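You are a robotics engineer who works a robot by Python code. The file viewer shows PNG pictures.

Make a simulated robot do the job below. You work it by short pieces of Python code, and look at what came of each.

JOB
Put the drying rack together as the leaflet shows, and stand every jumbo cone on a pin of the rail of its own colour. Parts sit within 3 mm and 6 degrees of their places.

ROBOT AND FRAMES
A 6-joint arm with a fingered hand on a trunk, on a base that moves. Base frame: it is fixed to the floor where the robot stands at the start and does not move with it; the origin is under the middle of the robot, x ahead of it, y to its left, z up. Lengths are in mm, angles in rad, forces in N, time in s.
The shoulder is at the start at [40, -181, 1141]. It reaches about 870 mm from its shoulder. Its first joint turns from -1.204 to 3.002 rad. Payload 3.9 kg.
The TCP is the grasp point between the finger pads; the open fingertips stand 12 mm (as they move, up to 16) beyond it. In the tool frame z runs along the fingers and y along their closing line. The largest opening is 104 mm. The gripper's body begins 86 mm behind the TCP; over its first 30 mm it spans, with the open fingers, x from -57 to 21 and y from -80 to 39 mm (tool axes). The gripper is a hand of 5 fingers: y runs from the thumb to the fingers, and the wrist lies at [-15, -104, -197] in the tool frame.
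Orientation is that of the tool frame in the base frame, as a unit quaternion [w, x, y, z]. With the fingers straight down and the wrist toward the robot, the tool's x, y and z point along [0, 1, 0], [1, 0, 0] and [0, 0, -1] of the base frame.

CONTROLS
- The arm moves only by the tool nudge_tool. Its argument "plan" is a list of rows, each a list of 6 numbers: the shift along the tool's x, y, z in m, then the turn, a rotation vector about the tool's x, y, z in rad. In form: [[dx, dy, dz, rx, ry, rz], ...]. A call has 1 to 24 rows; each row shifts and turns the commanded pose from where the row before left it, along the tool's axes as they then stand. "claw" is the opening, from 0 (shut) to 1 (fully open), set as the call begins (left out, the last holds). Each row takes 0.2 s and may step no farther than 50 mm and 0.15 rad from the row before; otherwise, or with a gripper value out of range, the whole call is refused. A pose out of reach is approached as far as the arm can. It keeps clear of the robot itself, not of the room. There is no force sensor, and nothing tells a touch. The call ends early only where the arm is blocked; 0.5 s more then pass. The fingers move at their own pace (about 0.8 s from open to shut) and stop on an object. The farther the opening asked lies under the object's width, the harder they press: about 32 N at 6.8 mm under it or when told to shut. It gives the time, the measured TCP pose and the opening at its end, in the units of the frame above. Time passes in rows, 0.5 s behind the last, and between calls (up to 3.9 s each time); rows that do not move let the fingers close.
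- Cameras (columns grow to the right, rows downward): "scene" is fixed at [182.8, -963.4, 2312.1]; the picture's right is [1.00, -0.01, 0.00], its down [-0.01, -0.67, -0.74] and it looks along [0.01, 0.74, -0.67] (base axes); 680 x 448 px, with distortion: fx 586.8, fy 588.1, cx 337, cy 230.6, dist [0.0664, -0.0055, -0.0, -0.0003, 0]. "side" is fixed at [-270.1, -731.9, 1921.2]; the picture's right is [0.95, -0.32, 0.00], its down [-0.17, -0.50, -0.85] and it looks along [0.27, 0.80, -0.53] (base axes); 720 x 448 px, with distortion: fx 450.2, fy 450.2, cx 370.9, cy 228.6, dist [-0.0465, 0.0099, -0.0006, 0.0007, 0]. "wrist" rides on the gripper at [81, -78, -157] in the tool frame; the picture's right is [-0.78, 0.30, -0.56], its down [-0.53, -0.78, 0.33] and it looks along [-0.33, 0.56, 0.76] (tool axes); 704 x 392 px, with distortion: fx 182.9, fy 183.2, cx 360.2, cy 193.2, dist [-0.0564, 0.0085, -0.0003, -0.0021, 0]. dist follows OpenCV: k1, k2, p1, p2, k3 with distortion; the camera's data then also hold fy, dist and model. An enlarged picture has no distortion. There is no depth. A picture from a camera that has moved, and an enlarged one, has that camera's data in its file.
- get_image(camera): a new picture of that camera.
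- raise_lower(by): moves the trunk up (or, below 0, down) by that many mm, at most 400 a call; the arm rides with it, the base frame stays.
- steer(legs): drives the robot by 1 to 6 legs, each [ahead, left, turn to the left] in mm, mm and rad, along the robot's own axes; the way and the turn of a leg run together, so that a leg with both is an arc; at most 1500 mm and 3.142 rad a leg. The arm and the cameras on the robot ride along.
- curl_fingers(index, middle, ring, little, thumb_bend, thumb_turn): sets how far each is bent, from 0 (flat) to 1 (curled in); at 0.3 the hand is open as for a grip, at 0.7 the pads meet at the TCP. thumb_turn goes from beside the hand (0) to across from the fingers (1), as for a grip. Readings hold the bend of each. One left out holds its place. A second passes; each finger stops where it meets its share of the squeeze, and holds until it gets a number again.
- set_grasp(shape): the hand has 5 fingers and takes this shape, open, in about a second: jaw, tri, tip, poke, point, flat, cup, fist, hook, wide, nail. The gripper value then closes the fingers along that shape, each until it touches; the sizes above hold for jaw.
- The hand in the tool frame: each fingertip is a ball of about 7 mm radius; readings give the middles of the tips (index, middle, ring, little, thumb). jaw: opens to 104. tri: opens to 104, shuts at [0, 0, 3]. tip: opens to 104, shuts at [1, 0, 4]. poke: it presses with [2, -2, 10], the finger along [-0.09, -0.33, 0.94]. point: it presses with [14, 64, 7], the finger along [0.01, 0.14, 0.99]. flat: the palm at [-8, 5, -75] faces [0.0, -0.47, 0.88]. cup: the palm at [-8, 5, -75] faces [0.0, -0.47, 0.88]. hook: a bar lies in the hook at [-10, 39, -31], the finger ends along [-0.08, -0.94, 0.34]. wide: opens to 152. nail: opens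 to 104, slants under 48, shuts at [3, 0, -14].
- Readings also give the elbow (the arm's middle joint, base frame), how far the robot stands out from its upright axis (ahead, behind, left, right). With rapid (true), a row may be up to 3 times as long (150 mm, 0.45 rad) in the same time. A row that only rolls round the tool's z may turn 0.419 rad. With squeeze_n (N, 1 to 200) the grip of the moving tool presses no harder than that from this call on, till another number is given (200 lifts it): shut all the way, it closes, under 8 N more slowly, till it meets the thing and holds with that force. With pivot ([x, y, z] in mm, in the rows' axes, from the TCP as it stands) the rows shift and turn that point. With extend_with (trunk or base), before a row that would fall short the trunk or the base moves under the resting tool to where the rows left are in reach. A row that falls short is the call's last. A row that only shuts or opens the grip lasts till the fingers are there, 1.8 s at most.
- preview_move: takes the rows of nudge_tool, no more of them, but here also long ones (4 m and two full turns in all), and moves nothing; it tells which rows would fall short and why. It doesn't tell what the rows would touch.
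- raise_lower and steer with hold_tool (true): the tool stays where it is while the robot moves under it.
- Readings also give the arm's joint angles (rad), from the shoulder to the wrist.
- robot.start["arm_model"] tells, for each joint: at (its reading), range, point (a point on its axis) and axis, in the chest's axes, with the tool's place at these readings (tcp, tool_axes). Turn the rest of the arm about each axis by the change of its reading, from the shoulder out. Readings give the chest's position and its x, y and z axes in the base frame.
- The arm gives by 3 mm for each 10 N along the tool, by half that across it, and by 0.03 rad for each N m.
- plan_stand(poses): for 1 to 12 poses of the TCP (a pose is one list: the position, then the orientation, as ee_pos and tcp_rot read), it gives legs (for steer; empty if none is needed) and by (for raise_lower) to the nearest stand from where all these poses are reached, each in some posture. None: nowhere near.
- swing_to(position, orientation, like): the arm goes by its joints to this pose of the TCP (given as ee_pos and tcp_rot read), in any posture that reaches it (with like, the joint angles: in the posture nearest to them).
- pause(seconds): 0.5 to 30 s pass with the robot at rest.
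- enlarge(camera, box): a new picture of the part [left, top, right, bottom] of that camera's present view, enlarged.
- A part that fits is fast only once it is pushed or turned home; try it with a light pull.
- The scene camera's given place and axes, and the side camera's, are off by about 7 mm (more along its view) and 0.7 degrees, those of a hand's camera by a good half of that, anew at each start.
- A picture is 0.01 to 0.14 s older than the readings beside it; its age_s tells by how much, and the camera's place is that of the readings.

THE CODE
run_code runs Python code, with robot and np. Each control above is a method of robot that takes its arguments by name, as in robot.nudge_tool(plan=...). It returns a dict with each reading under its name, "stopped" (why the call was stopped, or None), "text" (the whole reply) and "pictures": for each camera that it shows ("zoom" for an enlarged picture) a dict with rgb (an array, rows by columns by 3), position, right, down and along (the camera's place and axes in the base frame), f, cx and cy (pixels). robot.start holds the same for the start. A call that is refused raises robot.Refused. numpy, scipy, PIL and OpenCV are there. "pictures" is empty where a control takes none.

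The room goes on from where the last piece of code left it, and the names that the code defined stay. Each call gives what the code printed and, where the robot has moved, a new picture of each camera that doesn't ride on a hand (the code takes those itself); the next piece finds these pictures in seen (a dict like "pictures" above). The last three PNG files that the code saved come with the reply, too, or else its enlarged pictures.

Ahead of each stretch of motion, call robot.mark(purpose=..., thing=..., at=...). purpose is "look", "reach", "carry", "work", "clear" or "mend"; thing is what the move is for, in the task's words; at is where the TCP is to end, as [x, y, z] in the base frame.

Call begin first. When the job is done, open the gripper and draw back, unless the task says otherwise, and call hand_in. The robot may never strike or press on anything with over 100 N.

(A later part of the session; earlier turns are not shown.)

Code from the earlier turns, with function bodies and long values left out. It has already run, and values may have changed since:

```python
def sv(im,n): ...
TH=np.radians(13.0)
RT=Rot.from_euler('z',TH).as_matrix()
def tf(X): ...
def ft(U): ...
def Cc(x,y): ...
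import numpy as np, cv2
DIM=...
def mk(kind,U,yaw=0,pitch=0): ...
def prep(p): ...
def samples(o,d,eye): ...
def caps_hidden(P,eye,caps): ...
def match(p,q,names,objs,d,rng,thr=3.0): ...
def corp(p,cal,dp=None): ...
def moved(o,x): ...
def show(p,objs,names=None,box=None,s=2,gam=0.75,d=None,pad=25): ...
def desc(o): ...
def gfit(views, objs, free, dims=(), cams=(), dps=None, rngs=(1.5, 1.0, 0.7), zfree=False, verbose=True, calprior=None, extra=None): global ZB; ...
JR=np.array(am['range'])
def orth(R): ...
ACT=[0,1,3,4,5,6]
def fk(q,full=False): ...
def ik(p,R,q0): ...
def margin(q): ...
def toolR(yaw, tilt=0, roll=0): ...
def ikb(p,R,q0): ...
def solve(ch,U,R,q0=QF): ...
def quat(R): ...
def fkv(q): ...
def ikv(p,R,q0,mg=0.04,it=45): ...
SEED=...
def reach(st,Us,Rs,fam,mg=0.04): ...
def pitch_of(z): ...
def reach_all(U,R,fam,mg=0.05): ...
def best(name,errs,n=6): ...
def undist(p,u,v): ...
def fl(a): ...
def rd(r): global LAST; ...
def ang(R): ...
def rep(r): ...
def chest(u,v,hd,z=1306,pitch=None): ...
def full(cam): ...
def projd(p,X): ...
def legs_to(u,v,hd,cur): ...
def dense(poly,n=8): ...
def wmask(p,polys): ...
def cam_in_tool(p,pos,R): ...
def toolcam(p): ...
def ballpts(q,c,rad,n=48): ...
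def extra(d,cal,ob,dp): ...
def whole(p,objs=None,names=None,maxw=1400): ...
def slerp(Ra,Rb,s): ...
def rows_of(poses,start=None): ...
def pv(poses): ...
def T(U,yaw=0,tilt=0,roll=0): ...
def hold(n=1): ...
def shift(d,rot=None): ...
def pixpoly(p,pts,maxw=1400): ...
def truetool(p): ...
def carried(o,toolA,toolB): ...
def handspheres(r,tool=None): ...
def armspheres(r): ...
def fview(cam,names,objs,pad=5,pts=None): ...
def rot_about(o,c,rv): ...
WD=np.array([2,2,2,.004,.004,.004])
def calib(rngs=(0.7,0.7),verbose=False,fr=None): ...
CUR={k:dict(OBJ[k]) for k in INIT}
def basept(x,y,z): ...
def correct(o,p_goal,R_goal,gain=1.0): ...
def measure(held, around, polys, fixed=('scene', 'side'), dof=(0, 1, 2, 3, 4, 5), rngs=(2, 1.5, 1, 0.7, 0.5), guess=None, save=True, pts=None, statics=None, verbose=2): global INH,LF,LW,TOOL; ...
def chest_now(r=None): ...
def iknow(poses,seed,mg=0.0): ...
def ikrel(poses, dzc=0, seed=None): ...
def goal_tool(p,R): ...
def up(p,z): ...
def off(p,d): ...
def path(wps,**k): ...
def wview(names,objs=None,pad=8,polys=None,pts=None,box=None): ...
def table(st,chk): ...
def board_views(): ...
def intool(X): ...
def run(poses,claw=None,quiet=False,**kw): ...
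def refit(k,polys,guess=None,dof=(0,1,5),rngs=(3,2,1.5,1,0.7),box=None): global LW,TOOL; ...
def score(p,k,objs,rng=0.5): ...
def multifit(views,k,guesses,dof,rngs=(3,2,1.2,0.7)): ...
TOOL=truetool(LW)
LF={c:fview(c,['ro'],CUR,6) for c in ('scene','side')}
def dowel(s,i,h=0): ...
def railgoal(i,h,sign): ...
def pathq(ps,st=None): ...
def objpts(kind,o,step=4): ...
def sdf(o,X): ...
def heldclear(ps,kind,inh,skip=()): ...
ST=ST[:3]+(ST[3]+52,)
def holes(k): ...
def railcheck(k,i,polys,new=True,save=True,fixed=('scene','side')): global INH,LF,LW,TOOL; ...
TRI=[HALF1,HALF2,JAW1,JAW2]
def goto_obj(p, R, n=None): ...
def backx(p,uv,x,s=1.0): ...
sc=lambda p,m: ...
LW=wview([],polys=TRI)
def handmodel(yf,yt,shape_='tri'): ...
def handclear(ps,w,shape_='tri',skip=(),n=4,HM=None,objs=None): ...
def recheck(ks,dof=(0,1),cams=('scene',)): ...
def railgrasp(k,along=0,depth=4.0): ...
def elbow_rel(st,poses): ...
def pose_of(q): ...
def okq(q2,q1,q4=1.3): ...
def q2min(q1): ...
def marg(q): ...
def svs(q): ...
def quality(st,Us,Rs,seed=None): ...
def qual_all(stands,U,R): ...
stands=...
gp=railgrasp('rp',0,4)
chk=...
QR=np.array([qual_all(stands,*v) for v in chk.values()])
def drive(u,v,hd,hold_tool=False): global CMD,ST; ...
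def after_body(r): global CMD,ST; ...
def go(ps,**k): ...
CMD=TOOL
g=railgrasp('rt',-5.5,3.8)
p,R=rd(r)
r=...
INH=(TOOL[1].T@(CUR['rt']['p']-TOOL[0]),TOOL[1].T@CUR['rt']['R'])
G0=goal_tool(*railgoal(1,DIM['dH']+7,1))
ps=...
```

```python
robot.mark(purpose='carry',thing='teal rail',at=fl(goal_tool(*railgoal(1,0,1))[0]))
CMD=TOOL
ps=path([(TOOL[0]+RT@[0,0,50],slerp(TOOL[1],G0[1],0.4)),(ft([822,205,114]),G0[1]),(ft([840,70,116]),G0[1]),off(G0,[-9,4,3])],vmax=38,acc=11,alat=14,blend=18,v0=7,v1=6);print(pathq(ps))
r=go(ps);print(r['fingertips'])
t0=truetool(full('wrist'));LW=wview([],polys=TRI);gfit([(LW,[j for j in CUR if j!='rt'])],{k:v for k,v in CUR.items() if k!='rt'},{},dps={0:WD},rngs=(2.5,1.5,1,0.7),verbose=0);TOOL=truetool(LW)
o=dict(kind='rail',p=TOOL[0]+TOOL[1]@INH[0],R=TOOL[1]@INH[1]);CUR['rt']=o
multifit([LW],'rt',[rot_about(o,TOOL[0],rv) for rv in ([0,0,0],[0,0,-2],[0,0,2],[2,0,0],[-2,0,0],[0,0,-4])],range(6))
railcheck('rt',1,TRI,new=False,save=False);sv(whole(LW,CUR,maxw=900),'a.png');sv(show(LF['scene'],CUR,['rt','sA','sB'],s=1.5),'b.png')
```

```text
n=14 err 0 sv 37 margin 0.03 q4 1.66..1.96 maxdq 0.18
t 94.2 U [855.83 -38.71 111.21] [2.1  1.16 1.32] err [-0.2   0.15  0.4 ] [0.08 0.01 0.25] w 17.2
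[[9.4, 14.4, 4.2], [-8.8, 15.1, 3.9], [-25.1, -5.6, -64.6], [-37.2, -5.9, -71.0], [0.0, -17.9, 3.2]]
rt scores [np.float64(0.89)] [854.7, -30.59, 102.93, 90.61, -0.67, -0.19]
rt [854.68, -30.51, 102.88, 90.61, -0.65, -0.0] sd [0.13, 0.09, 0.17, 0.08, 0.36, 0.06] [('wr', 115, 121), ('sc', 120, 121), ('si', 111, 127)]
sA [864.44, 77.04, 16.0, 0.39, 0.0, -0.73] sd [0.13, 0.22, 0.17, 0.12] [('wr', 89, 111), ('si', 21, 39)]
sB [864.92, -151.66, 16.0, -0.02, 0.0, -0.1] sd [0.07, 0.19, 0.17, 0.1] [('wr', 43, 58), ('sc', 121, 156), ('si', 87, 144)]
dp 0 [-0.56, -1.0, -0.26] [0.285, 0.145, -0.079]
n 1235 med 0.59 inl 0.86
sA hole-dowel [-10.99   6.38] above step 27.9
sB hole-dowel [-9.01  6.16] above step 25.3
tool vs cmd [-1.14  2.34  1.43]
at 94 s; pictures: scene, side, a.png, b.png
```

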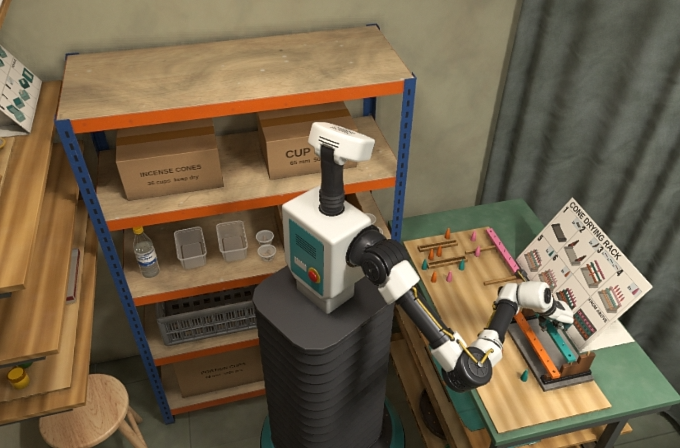

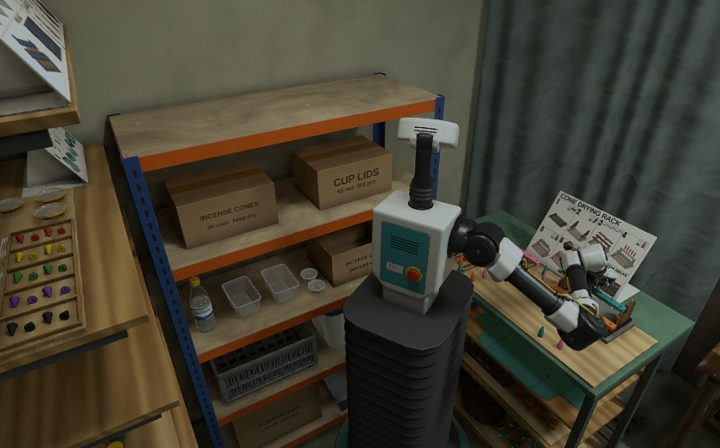

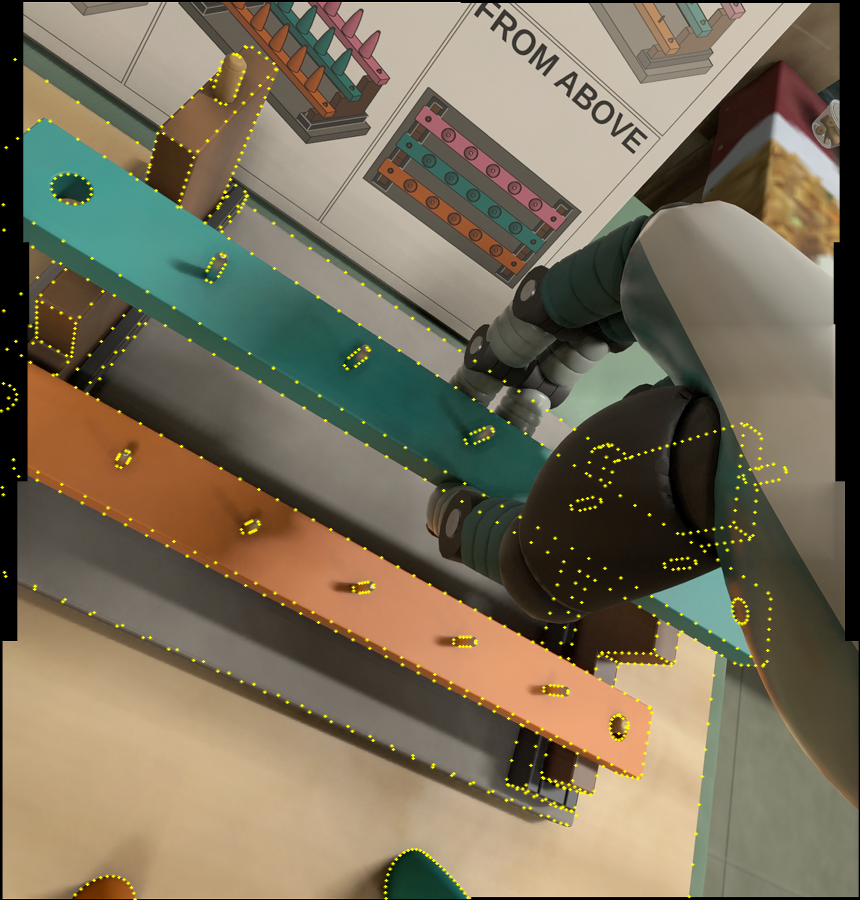

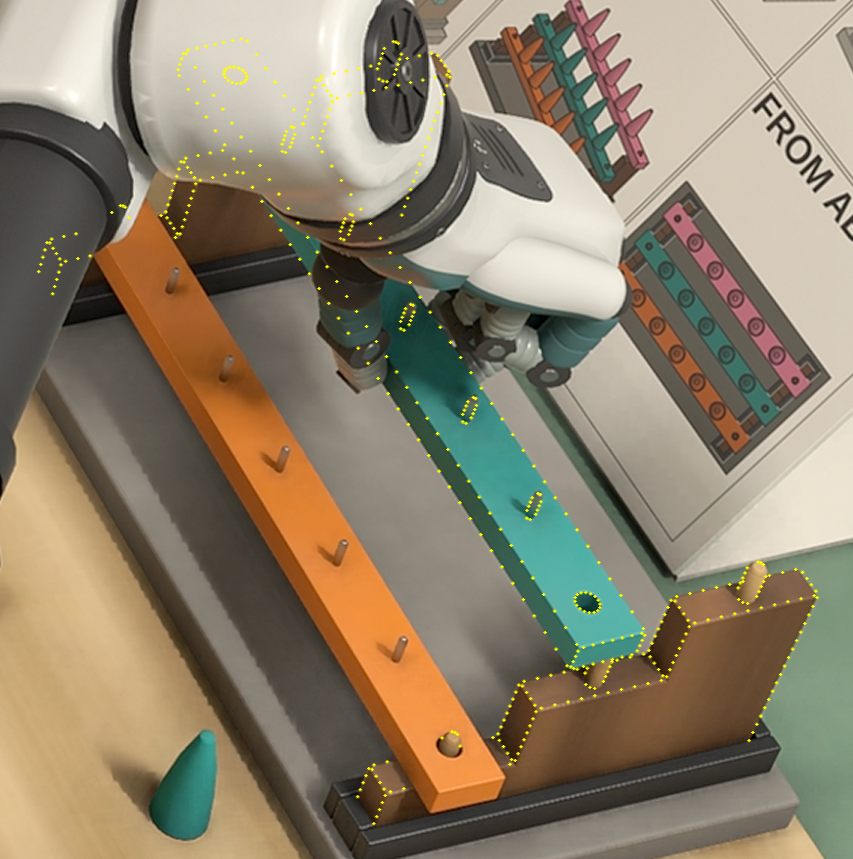

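```python
CMD=TOOL
tg=goal_tool(*railgoal(1,DIM['dH']+3.5,1))
r=go(path([tg],vmax=8,wmax=0.02,v0=6,v1=3,acc=3))
railcheck('rt',1,TRI,save=False);sv(show(LF['scene'],CUR,['rt','sA','sB'],s=1.2),'a.png')
```

```text
t 95.3 U [865.08 -44.44 103.11] [1.53 1.   0.77] err [ 0.24 -1.75 -1.64] [ 0.29  0.2  -0.12] w 17.6
rt [864.59, -37.66, 94.74, 90.93, -0.5, 0.82] sd [0.13, 0.1, 0.17, 0.09, 0.36, 0.07] [('wr', 110, 119), ('sc', 122, 123), ('si', 125, 143)]
sA [864.45, 76.98, 16.0, 0.43, 0.0, -0.72] sd [0.19, 0.28, 0.19, 0.15] [('wr', 58, 77), ('si', 37, 53)]
sB [864.95, -151.78, 16.0, 0.04, 0.0, -0.15] sd [0.07, 0.19, 0.17, 0.1] [('wr', 47, 61), ('sc', 95, 133), ('si', 82, 127)]
dp 0 [0.36, 0.09, -1.15] [0.102, 0.127, 0.021]
n 1175 med 0.62 inl 0.84
sA hole-dowel [-1.72 -0.71] above step 19.4
sB hole-dowel [ 1.5  -0.93] above step 17.4
tool vs cmd [-0.12 -0.66 -0.72]
at 95 s; pictures: scene, side, a.png
```

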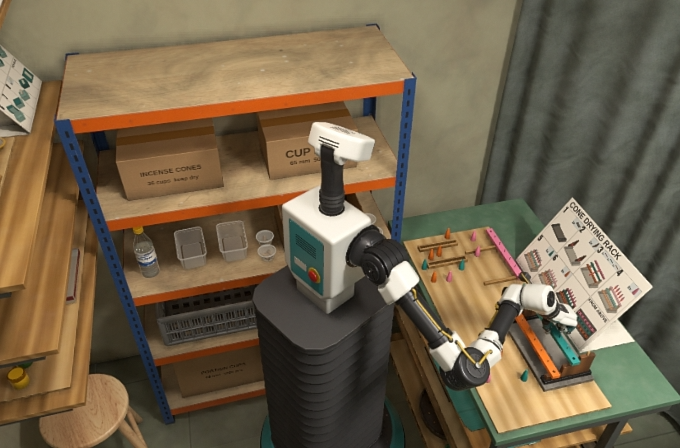

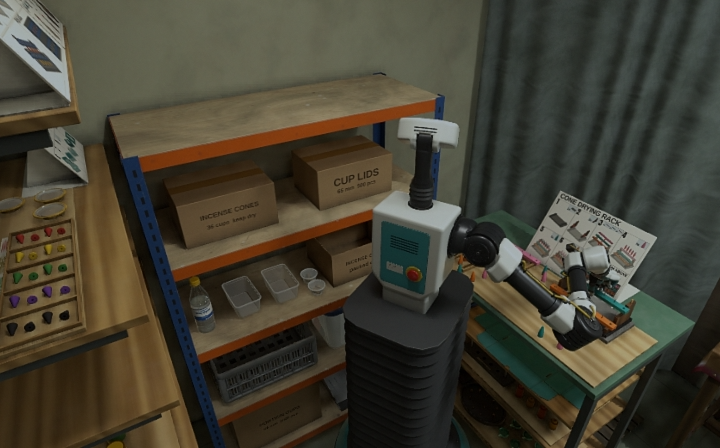

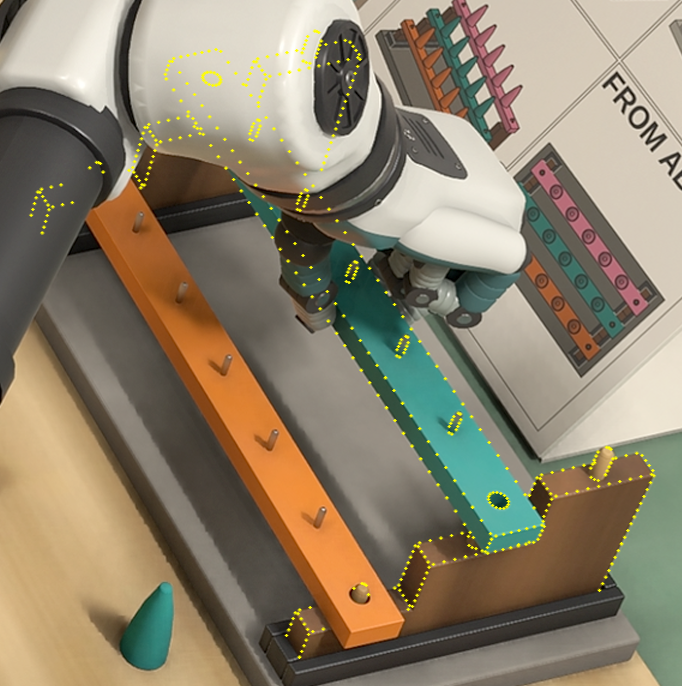

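```python
import inspect
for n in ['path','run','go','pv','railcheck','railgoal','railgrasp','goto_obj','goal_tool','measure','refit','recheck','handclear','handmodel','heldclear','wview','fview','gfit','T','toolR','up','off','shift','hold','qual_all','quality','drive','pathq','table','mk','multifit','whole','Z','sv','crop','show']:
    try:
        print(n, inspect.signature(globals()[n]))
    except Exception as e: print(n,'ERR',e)
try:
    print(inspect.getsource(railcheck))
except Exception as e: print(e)
print(DIM)
print(CMD,TOOL,INH)
railcheck('rt',1,TRI,save='a.png')
```

```text
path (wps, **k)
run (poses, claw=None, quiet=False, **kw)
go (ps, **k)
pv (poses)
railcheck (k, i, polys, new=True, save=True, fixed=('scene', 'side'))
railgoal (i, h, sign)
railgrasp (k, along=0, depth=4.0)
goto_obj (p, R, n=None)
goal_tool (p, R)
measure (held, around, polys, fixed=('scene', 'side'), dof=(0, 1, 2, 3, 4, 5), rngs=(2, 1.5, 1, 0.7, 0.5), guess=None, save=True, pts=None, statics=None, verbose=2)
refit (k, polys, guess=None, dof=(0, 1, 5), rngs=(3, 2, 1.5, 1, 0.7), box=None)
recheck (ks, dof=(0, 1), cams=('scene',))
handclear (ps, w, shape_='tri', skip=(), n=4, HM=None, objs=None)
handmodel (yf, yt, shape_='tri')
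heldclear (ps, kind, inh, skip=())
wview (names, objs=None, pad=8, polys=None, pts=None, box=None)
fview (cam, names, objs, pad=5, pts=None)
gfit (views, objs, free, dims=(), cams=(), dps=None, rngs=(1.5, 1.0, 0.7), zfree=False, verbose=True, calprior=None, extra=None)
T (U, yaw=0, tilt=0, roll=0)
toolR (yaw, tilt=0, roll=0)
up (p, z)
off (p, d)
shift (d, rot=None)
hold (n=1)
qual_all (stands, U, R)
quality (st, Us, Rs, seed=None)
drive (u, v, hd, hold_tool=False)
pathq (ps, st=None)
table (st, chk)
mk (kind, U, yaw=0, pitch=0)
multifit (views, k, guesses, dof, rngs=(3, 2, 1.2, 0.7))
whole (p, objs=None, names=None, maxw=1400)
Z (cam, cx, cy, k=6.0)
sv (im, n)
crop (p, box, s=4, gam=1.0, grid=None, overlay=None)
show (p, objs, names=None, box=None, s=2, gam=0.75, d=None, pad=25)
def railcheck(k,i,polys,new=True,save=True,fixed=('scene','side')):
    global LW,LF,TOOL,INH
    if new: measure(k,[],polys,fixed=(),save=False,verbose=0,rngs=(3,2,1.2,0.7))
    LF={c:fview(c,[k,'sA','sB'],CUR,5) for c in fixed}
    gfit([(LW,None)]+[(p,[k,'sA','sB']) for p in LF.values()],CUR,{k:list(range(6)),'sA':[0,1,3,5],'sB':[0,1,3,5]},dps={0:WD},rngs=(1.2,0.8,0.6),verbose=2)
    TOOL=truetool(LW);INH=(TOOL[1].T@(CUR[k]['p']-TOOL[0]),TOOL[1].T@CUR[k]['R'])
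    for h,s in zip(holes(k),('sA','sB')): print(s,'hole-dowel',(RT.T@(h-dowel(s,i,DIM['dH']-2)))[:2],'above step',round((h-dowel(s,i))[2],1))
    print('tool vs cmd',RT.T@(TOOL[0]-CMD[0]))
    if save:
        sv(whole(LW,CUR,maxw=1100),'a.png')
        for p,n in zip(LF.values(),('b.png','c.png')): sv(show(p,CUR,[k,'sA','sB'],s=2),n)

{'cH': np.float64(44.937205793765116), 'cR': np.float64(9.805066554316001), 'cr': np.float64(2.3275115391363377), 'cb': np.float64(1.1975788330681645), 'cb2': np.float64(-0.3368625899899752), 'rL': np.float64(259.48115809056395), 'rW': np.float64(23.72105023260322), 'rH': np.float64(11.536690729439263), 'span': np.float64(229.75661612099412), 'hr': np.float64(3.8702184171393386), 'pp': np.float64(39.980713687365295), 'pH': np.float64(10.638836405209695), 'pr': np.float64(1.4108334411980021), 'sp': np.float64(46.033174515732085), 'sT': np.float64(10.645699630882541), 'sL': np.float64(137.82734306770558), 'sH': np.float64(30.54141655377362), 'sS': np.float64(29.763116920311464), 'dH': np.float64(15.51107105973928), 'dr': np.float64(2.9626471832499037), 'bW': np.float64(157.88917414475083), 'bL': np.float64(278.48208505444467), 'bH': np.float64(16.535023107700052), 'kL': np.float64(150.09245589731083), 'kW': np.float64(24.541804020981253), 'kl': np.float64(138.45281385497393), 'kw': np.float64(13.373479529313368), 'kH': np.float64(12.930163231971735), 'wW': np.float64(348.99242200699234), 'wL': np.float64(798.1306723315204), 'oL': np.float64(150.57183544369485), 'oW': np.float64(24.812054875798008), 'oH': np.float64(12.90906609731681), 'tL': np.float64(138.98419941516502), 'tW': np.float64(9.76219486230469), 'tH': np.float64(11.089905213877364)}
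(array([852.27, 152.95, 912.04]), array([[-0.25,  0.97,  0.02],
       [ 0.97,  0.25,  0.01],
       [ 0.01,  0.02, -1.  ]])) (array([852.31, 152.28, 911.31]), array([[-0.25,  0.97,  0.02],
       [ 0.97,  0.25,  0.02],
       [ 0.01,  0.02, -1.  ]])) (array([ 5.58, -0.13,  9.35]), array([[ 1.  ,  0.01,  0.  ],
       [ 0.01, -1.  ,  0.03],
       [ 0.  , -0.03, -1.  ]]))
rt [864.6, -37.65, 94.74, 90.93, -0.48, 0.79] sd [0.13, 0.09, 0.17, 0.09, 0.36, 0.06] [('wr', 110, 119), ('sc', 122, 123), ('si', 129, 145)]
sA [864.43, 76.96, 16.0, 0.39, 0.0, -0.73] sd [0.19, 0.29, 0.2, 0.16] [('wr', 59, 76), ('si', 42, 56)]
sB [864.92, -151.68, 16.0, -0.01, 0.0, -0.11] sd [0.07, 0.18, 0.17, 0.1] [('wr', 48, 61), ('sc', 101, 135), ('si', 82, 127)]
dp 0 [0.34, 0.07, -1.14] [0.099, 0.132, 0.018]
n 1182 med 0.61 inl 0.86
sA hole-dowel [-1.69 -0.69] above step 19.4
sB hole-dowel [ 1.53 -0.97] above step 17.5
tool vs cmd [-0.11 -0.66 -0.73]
at 95 s; pictures: a.png, b.png, c.png
```

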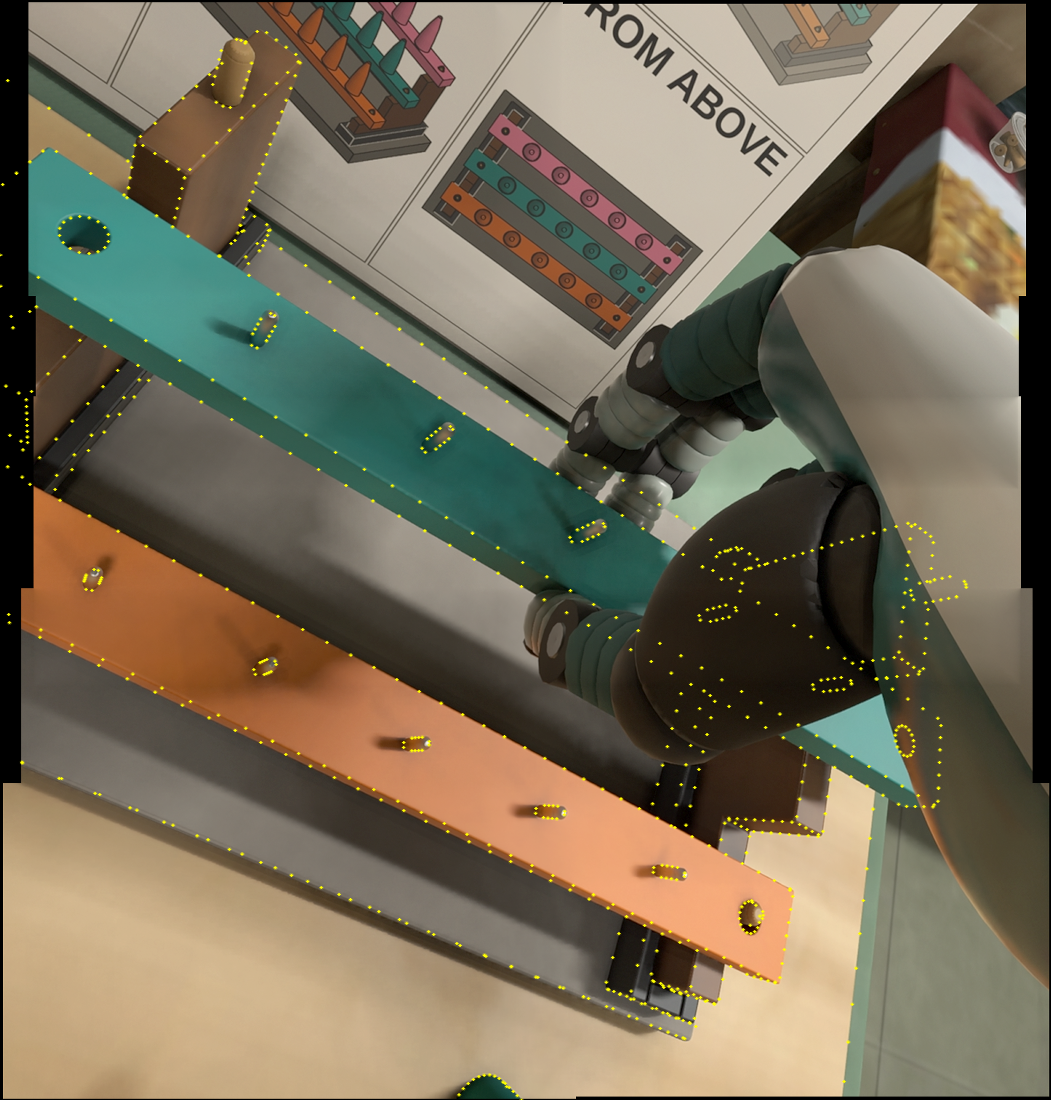

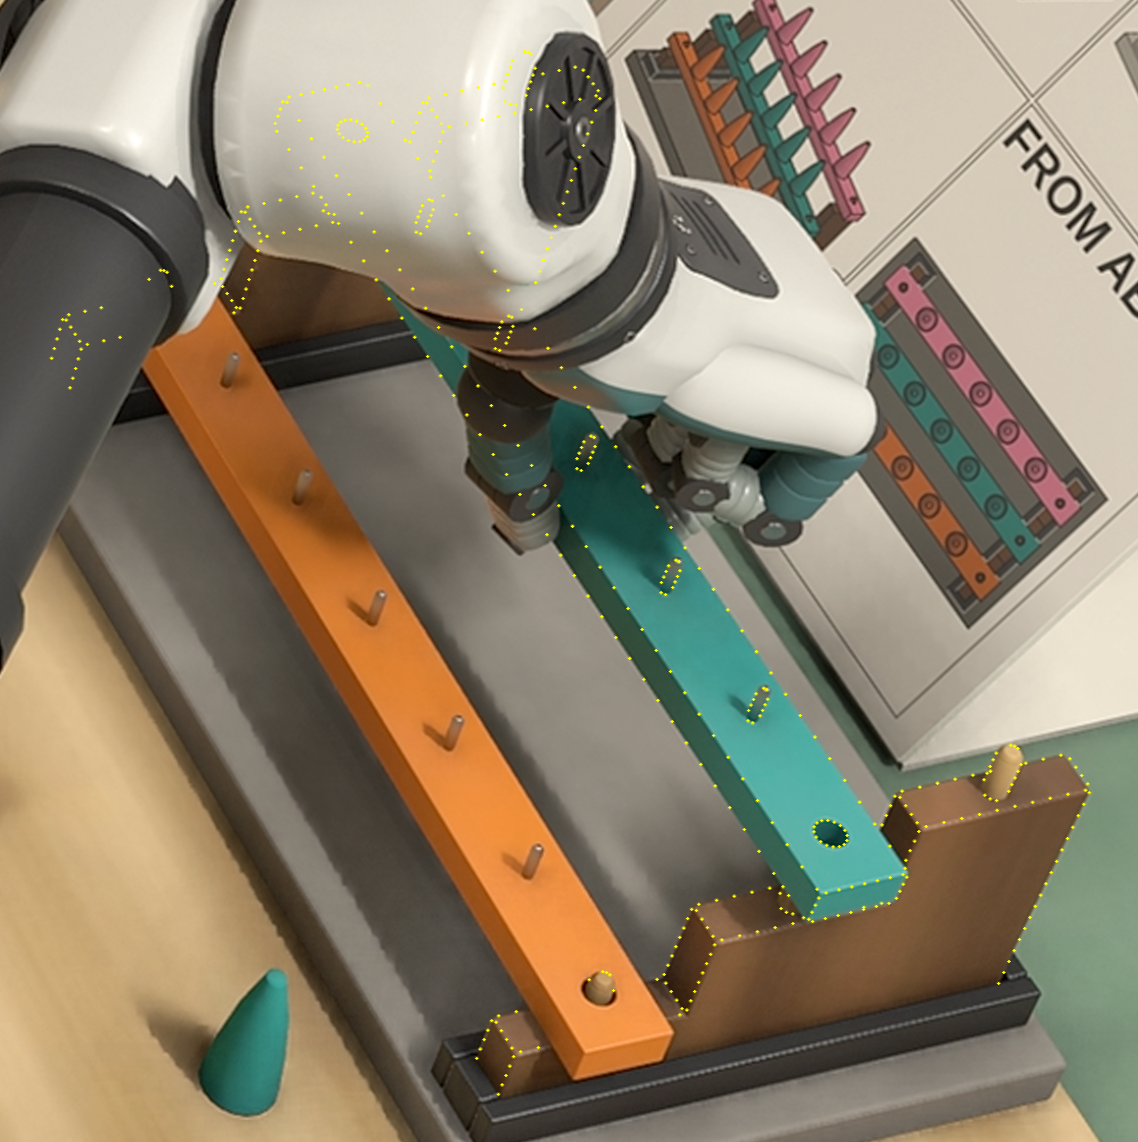

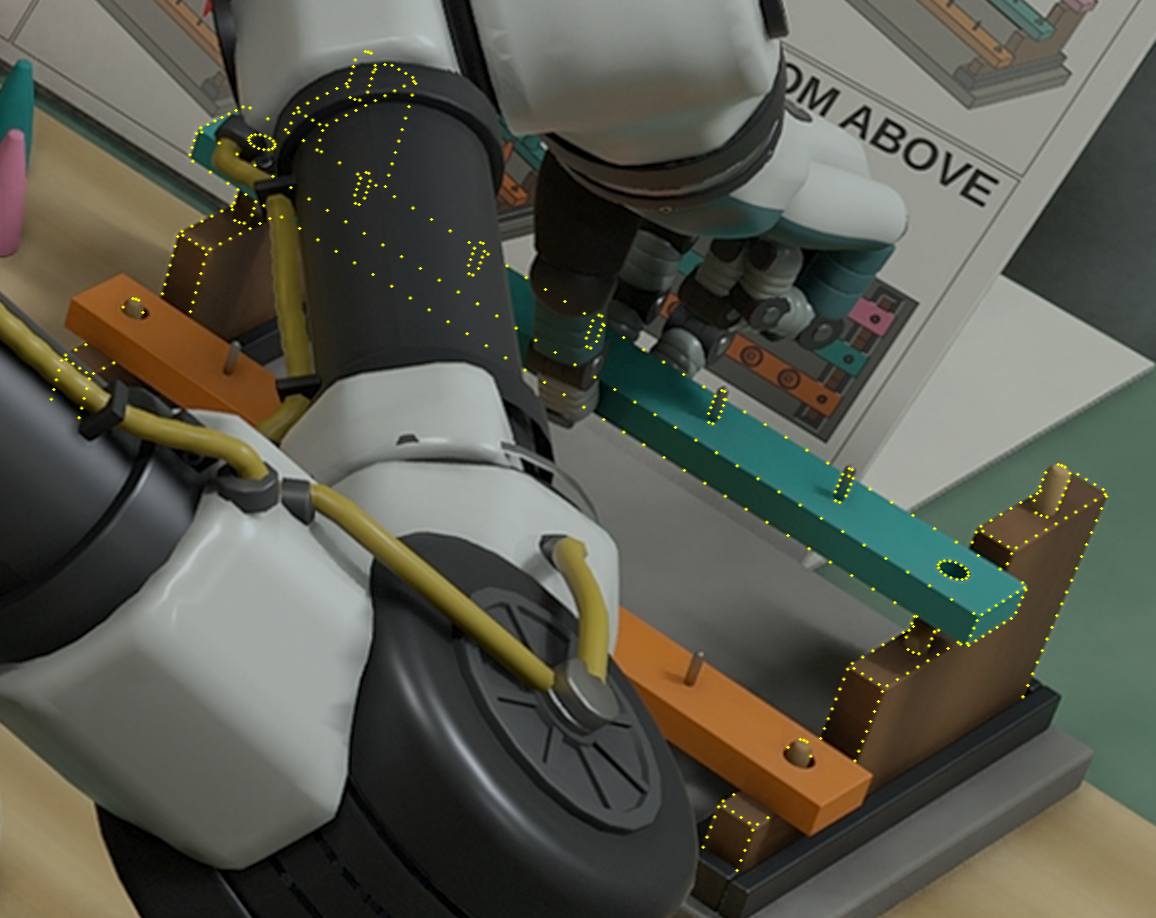

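```python
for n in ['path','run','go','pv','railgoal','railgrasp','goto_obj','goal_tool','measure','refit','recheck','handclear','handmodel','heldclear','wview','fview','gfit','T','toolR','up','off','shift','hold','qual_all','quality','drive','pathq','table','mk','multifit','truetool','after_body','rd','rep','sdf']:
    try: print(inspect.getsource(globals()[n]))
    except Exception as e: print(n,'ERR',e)
sv(np.zeros((4,4,3),np.uint8),'a.png')
```

```text
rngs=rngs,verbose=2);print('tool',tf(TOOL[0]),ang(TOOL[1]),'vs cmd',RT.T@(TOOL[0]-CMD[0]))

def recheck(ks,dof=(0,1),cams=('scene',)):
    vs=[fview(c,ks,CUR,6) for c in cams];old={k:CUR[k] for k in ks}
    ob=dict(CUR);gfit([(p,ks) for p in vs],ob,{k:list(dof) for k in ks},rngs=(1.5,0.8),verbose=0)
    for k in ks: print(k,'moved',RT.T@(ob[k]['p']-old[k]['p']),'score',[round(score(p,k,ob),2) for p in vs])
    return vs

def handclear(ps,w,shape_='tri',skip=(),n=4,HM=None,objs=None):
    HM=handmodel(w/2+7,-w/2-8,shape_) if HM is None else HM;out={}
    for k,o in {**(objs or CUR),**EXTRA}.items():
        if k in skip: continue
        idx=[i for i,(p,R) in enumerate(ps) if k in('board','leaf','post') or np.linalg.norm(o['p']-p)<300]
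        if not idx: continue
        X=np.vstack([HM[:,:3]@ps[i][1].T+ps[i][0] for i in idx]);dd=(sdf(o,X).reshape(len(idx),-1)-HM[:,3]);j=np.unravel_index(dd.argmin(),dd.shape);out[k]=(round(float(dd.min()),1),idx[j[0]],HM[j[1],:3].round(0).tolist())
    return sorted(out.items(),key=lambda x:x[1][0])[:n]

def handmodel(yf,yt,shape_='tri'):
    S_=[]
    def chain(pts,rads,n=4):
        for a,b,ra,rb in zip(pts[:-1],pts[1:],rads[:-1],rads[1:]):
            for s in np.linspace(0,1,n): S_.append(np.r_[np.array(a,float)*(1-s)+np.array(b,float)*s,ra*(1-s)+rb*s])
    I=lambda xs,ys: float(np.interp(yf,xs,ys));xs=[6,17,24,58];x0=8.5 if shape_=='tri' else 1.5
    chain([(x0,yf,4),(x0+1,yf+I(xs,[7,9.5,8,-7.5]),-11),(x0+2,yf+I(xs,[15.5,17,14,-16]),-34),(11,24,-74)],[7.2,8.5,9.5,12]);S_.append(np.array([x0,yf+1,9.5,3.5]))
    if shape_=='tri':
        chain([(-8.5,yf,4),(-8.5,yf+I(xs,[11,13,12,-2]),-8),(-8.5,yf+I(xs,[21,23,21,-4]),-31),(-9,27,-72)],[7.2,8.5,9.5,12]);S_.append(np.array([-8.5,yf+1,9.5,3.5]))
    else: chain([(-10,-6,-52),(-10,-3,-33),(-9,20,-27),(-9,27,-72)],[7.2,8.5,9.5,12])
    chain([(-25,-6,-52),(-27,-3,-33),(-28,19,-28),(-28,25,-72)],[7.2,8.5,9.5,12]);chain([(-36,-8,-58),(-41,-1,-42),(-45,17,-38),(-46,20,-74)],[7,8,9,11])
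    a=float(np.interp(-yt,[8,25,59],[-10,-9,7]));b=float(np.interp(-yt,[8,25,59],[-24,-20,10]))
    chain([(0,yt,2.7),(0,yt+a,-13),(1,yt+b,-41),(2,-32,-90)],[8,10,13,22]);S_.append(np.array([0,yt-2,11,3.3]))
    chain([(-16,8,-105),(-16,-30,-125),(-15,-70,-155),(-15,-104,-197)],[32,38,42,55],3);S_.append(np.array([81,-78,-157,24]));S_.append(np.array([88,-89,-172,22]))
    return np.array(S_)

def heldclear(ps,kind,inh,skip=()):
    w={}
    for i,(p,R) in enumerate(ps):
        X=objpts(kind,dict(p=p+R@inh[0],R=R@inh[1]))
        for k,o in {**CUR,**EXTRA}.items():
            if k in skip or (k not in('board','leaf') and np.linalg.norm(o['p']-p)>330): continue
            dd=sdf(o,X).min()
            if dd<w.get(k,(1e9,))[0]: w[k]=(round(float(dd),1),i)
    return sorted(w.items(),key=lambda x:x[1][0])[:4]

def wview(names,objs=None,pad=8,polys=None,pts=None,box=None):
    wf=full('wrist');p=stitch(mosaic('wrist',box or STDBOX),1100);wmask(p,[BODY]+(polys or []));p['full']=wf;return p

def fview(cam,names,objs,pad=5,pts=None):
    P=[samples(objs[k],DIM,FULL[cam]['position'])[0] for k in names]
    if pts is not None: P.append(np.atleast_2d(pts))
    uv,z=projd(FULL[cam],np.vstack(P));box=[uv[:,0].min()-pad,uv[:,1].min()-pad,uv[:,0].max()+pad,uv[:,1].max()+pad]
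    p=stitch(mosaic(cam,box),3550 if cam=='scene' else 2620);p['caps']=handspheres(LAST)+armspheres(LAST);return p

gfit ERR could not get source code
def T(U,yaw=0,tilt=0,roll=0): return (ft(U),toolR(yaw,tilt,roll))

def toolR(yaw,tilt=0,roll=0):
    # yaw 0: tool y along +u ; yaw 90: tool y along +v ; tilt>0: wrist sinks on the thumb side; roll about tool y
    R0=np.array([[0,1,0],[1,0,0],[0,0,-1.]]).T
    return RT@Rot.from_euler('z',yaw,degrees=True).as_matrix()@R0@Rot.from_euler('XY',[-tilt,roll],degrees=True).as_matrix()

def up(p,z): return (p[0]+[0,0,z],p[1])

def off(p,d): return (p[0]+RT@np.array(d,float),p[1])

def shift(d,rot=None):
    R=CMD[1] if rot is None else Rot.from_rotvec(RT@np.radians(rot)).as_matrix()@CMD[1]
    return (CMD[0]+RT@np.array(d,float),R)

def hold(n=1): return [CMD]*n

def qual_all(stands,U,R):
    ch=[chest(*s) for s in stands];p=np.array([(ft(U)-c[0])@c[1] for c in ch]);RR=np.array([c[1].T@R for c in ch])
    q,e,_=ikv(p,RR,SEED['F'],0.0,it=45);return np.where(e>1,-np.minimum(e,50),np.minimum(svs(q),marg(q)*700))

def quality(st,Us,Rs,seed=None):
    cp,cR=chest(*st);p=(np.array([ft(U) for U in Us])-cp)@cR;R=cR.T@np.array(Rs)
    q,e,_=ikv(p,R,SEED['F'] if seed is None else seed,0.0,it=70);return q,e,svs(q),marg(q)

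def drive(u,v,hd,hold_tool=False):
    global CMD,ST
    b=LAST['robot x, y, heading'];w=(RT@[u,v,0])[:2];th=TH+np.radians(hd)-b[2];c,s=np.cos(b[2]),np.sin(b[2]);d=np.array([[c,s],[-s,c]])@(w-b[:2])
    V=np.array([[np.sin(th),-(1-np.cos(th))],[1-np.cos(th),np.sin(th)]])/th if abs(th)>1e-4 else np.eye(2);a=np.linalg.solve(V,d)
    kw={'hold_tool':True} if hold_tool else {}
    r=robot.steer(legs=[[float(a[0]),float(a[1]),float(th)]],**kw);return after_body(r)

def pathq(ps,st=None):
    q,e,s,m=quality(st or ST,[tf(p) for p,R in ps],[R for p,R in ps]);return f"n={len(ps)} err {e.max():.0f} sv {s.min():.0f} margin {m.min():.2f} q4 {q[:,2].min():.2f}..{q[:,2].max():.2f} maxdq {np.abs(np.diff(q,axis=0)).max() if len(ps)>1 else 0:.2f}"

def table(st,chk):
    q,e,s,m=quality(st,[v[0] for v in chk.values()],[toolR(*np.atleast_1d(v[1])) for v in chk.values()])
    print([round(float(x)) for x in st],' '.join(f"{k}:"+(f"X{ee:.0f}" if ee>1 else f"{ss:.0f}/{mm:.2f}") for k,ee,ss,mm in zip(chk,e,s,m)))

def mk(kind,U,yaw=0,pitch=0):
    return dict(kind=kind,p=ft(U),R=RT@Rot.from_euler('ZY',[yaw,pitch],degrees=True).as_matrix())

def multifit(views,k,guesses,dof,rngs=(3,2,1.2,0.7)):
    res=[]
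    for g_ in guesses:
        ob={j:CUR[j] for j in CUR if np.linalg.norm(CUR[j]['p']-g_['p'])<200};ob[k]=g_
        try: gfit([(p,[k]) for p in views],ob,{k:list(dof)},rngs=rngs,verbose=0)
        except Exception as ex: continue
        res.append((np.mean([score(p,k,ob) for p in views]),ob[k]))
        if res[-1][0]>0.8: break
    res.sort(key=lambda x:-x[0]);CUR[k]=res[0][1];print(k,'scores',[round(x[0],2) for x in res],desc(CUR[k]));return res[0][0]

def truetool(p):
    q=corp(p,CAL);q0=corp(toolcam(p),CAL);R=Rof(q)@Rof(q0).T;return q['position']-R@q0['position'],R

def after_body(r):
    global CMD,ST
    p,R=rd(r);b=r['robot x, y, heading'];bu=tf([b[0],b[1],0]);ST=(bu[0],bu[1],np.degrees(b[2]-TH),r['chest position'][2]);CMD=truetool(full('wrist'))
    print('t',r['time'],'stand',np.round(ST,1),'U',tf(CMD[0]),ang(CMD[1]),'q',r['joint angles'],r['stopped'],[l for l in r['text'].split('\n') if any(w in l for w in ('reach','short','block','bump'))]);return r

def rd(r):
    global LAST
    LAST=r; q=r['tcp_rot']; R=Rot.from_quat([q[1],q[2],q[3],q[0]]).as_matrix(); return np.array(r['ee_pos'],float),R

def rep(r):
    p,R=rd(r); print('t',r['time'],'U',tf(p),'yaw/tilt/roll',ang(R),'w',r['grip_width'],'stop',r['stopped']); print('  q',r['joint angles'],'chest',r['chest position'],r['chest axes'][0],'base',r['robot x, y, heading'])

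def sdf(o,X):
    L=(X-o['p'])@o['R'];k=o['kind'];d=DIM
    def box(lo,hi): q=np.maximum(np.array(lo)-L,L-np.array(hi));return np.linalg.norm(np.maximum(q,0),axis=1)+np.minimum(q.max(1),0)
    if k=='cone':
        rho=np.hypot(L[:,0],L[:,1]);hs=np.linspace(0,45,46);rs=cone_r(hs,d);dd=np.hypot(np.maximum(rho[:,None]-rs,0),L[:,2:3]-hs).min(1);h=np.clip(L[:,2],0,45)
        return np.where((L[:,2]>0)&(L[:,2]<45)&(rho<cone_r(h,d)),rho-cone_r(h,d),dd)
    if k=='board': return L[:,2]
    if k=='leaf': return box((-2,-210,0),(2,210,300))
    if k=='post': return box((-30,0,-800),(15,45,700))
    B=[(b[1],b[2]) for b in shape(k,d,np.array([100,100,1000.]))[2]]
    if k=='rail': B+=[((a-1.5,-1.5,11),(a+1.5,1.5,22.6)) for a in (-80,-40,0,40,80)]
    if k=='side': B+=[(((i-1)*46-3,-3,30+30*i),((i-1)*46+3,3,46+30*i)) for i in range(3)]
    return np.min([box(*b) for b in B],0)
at 95 s; pictures: none, as the robot has not moved
```

```python
tg=goto_obj(*railgoal(1,DIM['dH']+2.5,1))
print(RT.T@(tg[0]-CMD[0]), ang(tg[1]), ang(CMD[1]))
robot.mark(purpose='work',thing='teal rail',at=fl(up(tg,-18)[0]))
r=run([tg,tg,up(tg,-1.5),up(tg,-3.5),up(tg,-5.5),up(tg,-7)])
railcheck('rt',1,TRI)
```

```text
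[-0.13  0.9  -0.38] [ 0.87  1.98 -0.01] [1.66 1.19 0.48]
t 96.7 U [865.38 -43.58  96.01] [0.55 1.9  0.18] err [ 0.67 -1.8  -1.36] [ 0.19  0.08 -0.31] w 17.6
rt [865.46, -37.5, 87.71, 90.07, -0.02, -0.0] sd [0.14, 0.09, 0.19, 0.11, 0.38, 0.07] [('wr', 108, 119), ('sc', 122, 124), ('si', 120, 147)]
sA [864.4, 77.24, 16.0, 0.28, 0.0, -0.49] sd [0.2, 0.24, 0.18, 0.14] [('wr', 53, 78), ('si', 32, 41)]
sB [864.94, -151.85, 16.0, 0.05, 0.0, -0.17] sd [0.07, 0.19, 0.17, 0.1] [('wr', 45, 61), ('sc', 88, 128), ('si', 72, 122)]
dp 0 [-0.16, -1.62, -1.49] [0.088, 0.032, -0.035]
n 1145 med 0.66 inl 0.82
sA hole-dowel [ 0.91 -0.49] above step 11.4
sB hole-dowel [ 0.67 -0.75] above step 11.4
tool vs cmd [ 0.68 -1.37 -0.45]
at 97 s; pictures: scene, side, a.png, b.png, c.png
```

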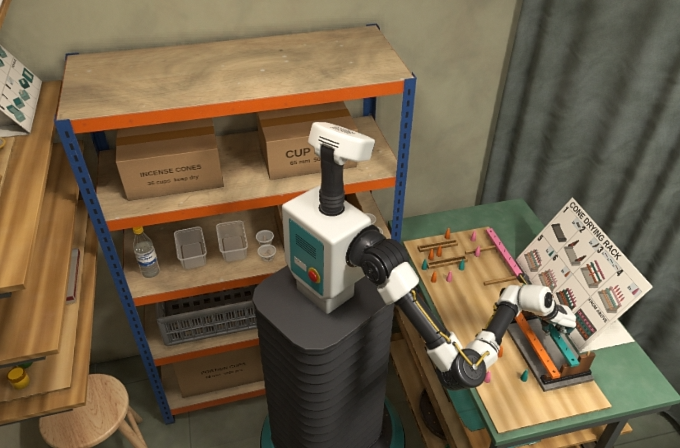

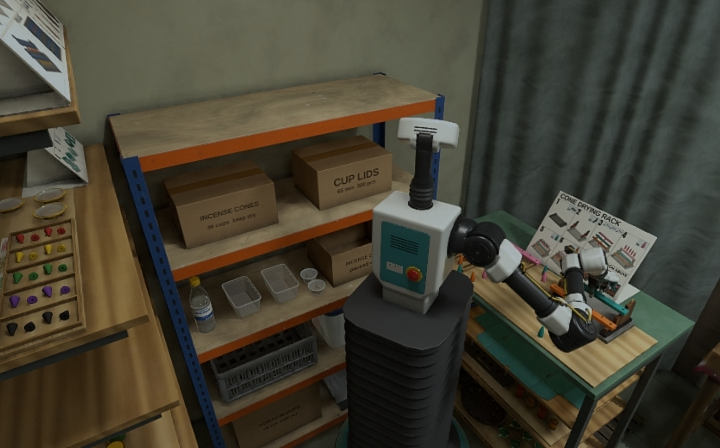

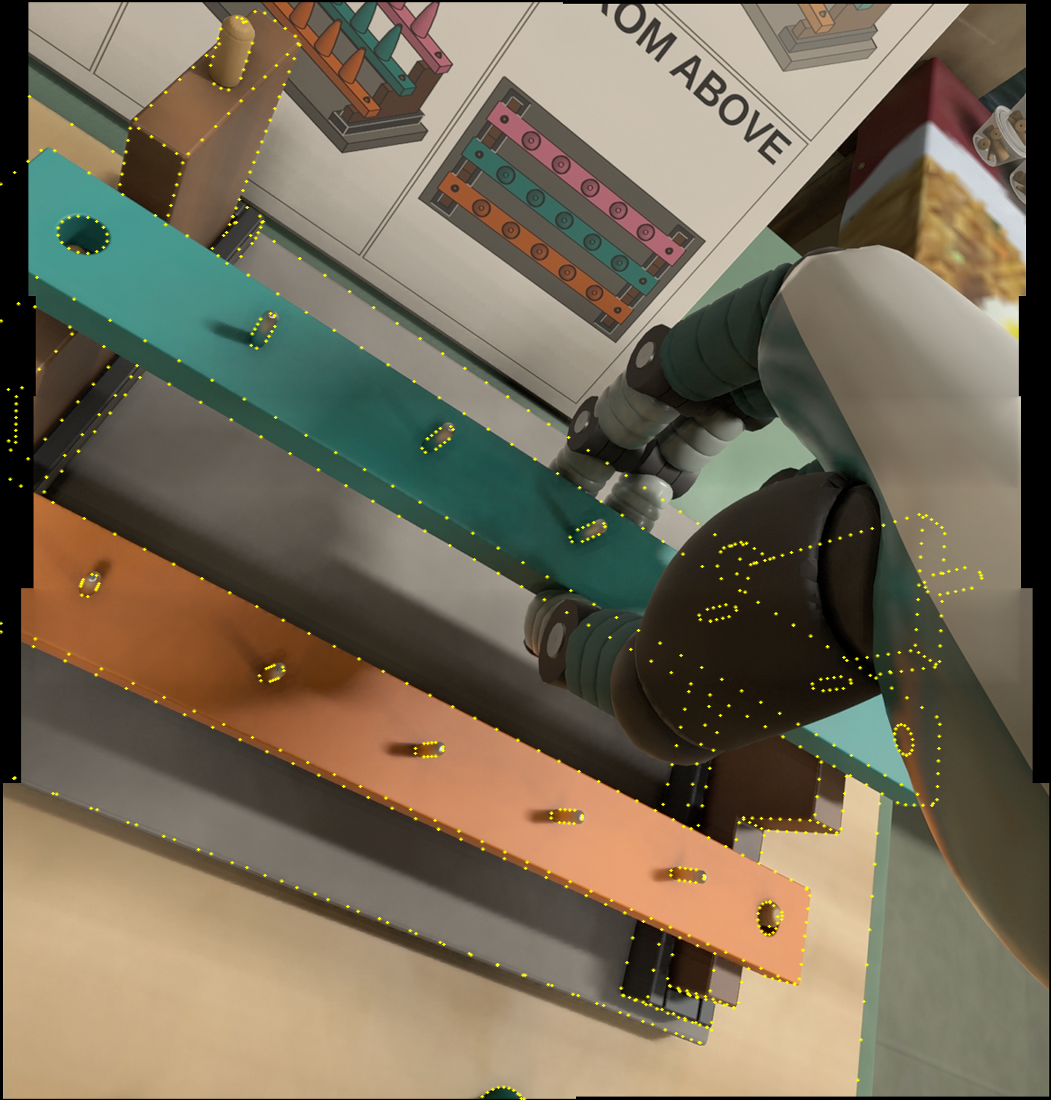

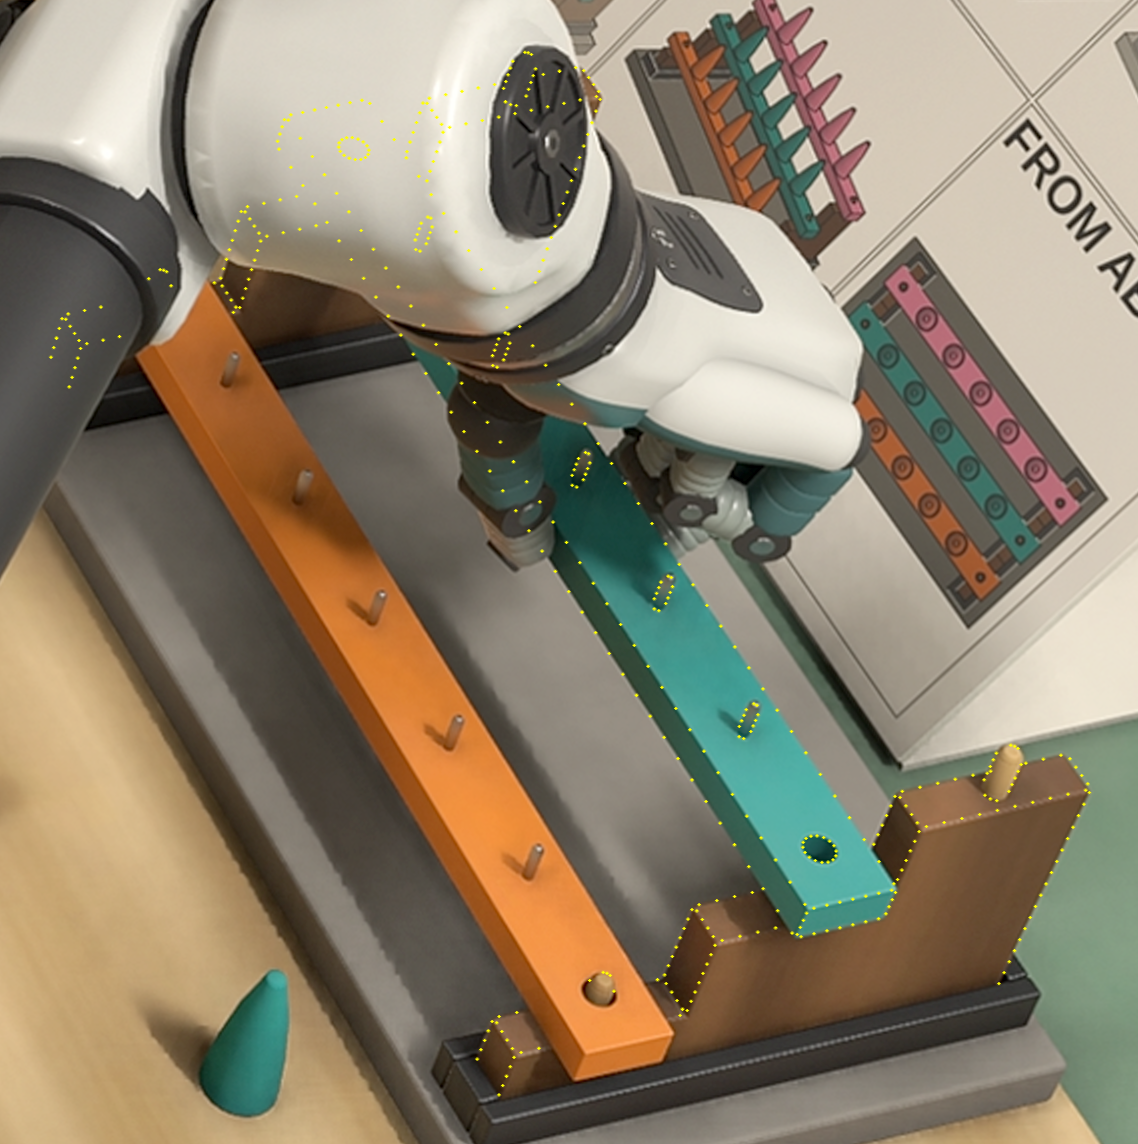

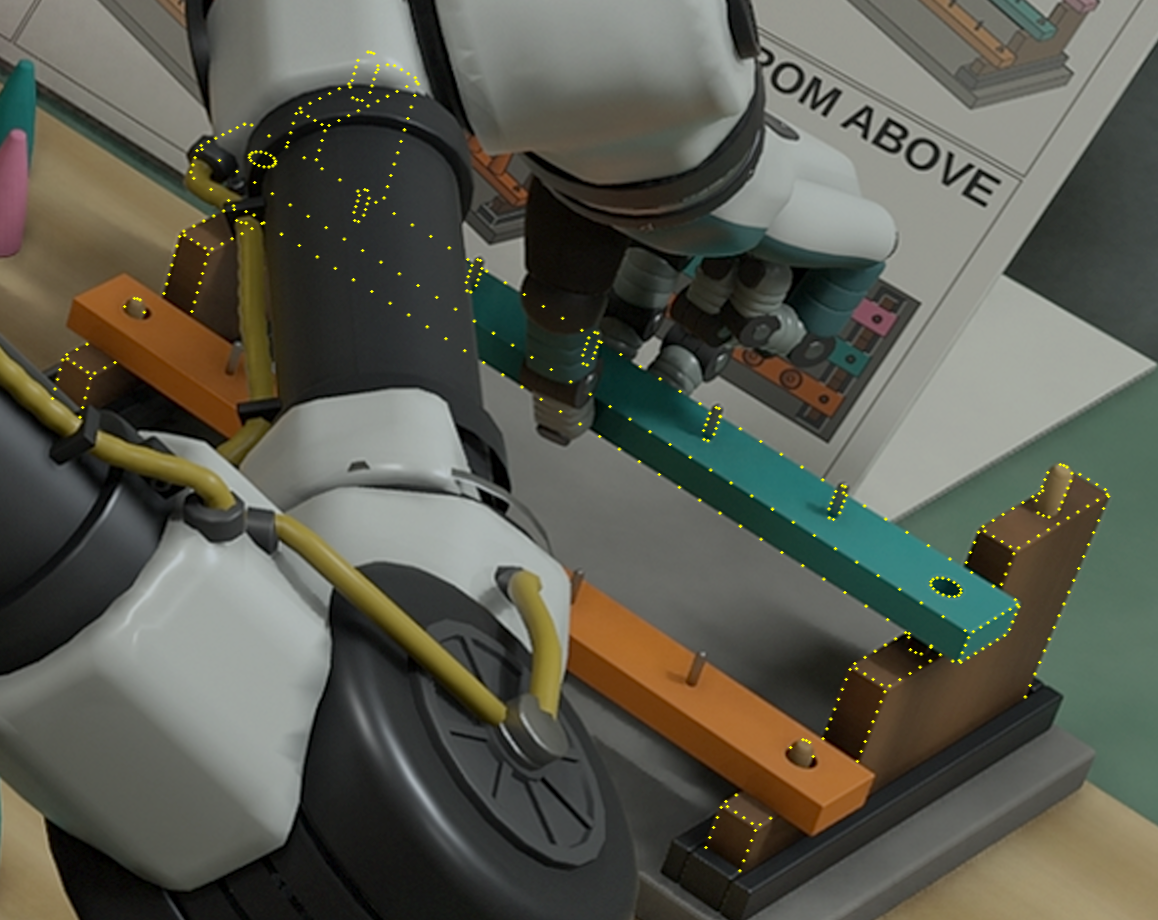

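```python
tg=shift([-0.6,0.5,-12.4])
ps=[shift([-0.6,0.5,-2]),shift([-0.6,0.5,-5]),shift([-0.6,0.5,-8]),shift([-0.6,0.5,-10.7]),tg]
r=run(ps)
railcheck('rt',1,TRI,save=False)
sv(show(LF['scene'],CUR,['rt','sA','sB'],s=2),'a.png')
```

```text
t 97.9 U [866.06 -44.15  84.81] [0.56 1.97 0.09] err [ 1.96 -2.87 -0.16] [ 0.1   0.01 -0.31] w 17.3
rt [864.5, -37.56, 76.67, 89.75, 0.12, -0.32] sd [0.14, 0.09, 0.18, 0.1, 0.37, 0.06] [('wr', 109, 118), ('sc', 119, 121), ('si', 117, 140)]
sA [864.63, 77.23, 16.0, 0.26, 0.0, -0.68] sd [0.19, 0.28, 0.2, 0.16] [('wr', 65, 75), ('si', 28, 42)]
sB [864.93, -151.75, 16.0, 0.04, 0.0, -0.11] sd [0.07, 0.2, 0.18, 0.1] [('wr', 39, 56), ('sc', 109, 139), ('si', 77, 126)]
dp 0 [0.46, -0.45, 0.55] [0.064, 0.047, -0.016]
n 1136 med 0.6 inl 0.85
sA hole-dowel [ 0.37 -0.78] above step 0.1
sB hole-dowel [-0.93 -0.83] above step 0.6
tool vs cmd [ 0.34 -1.75  1.04]
at 98 s; pictures: scene, side, a.png
```

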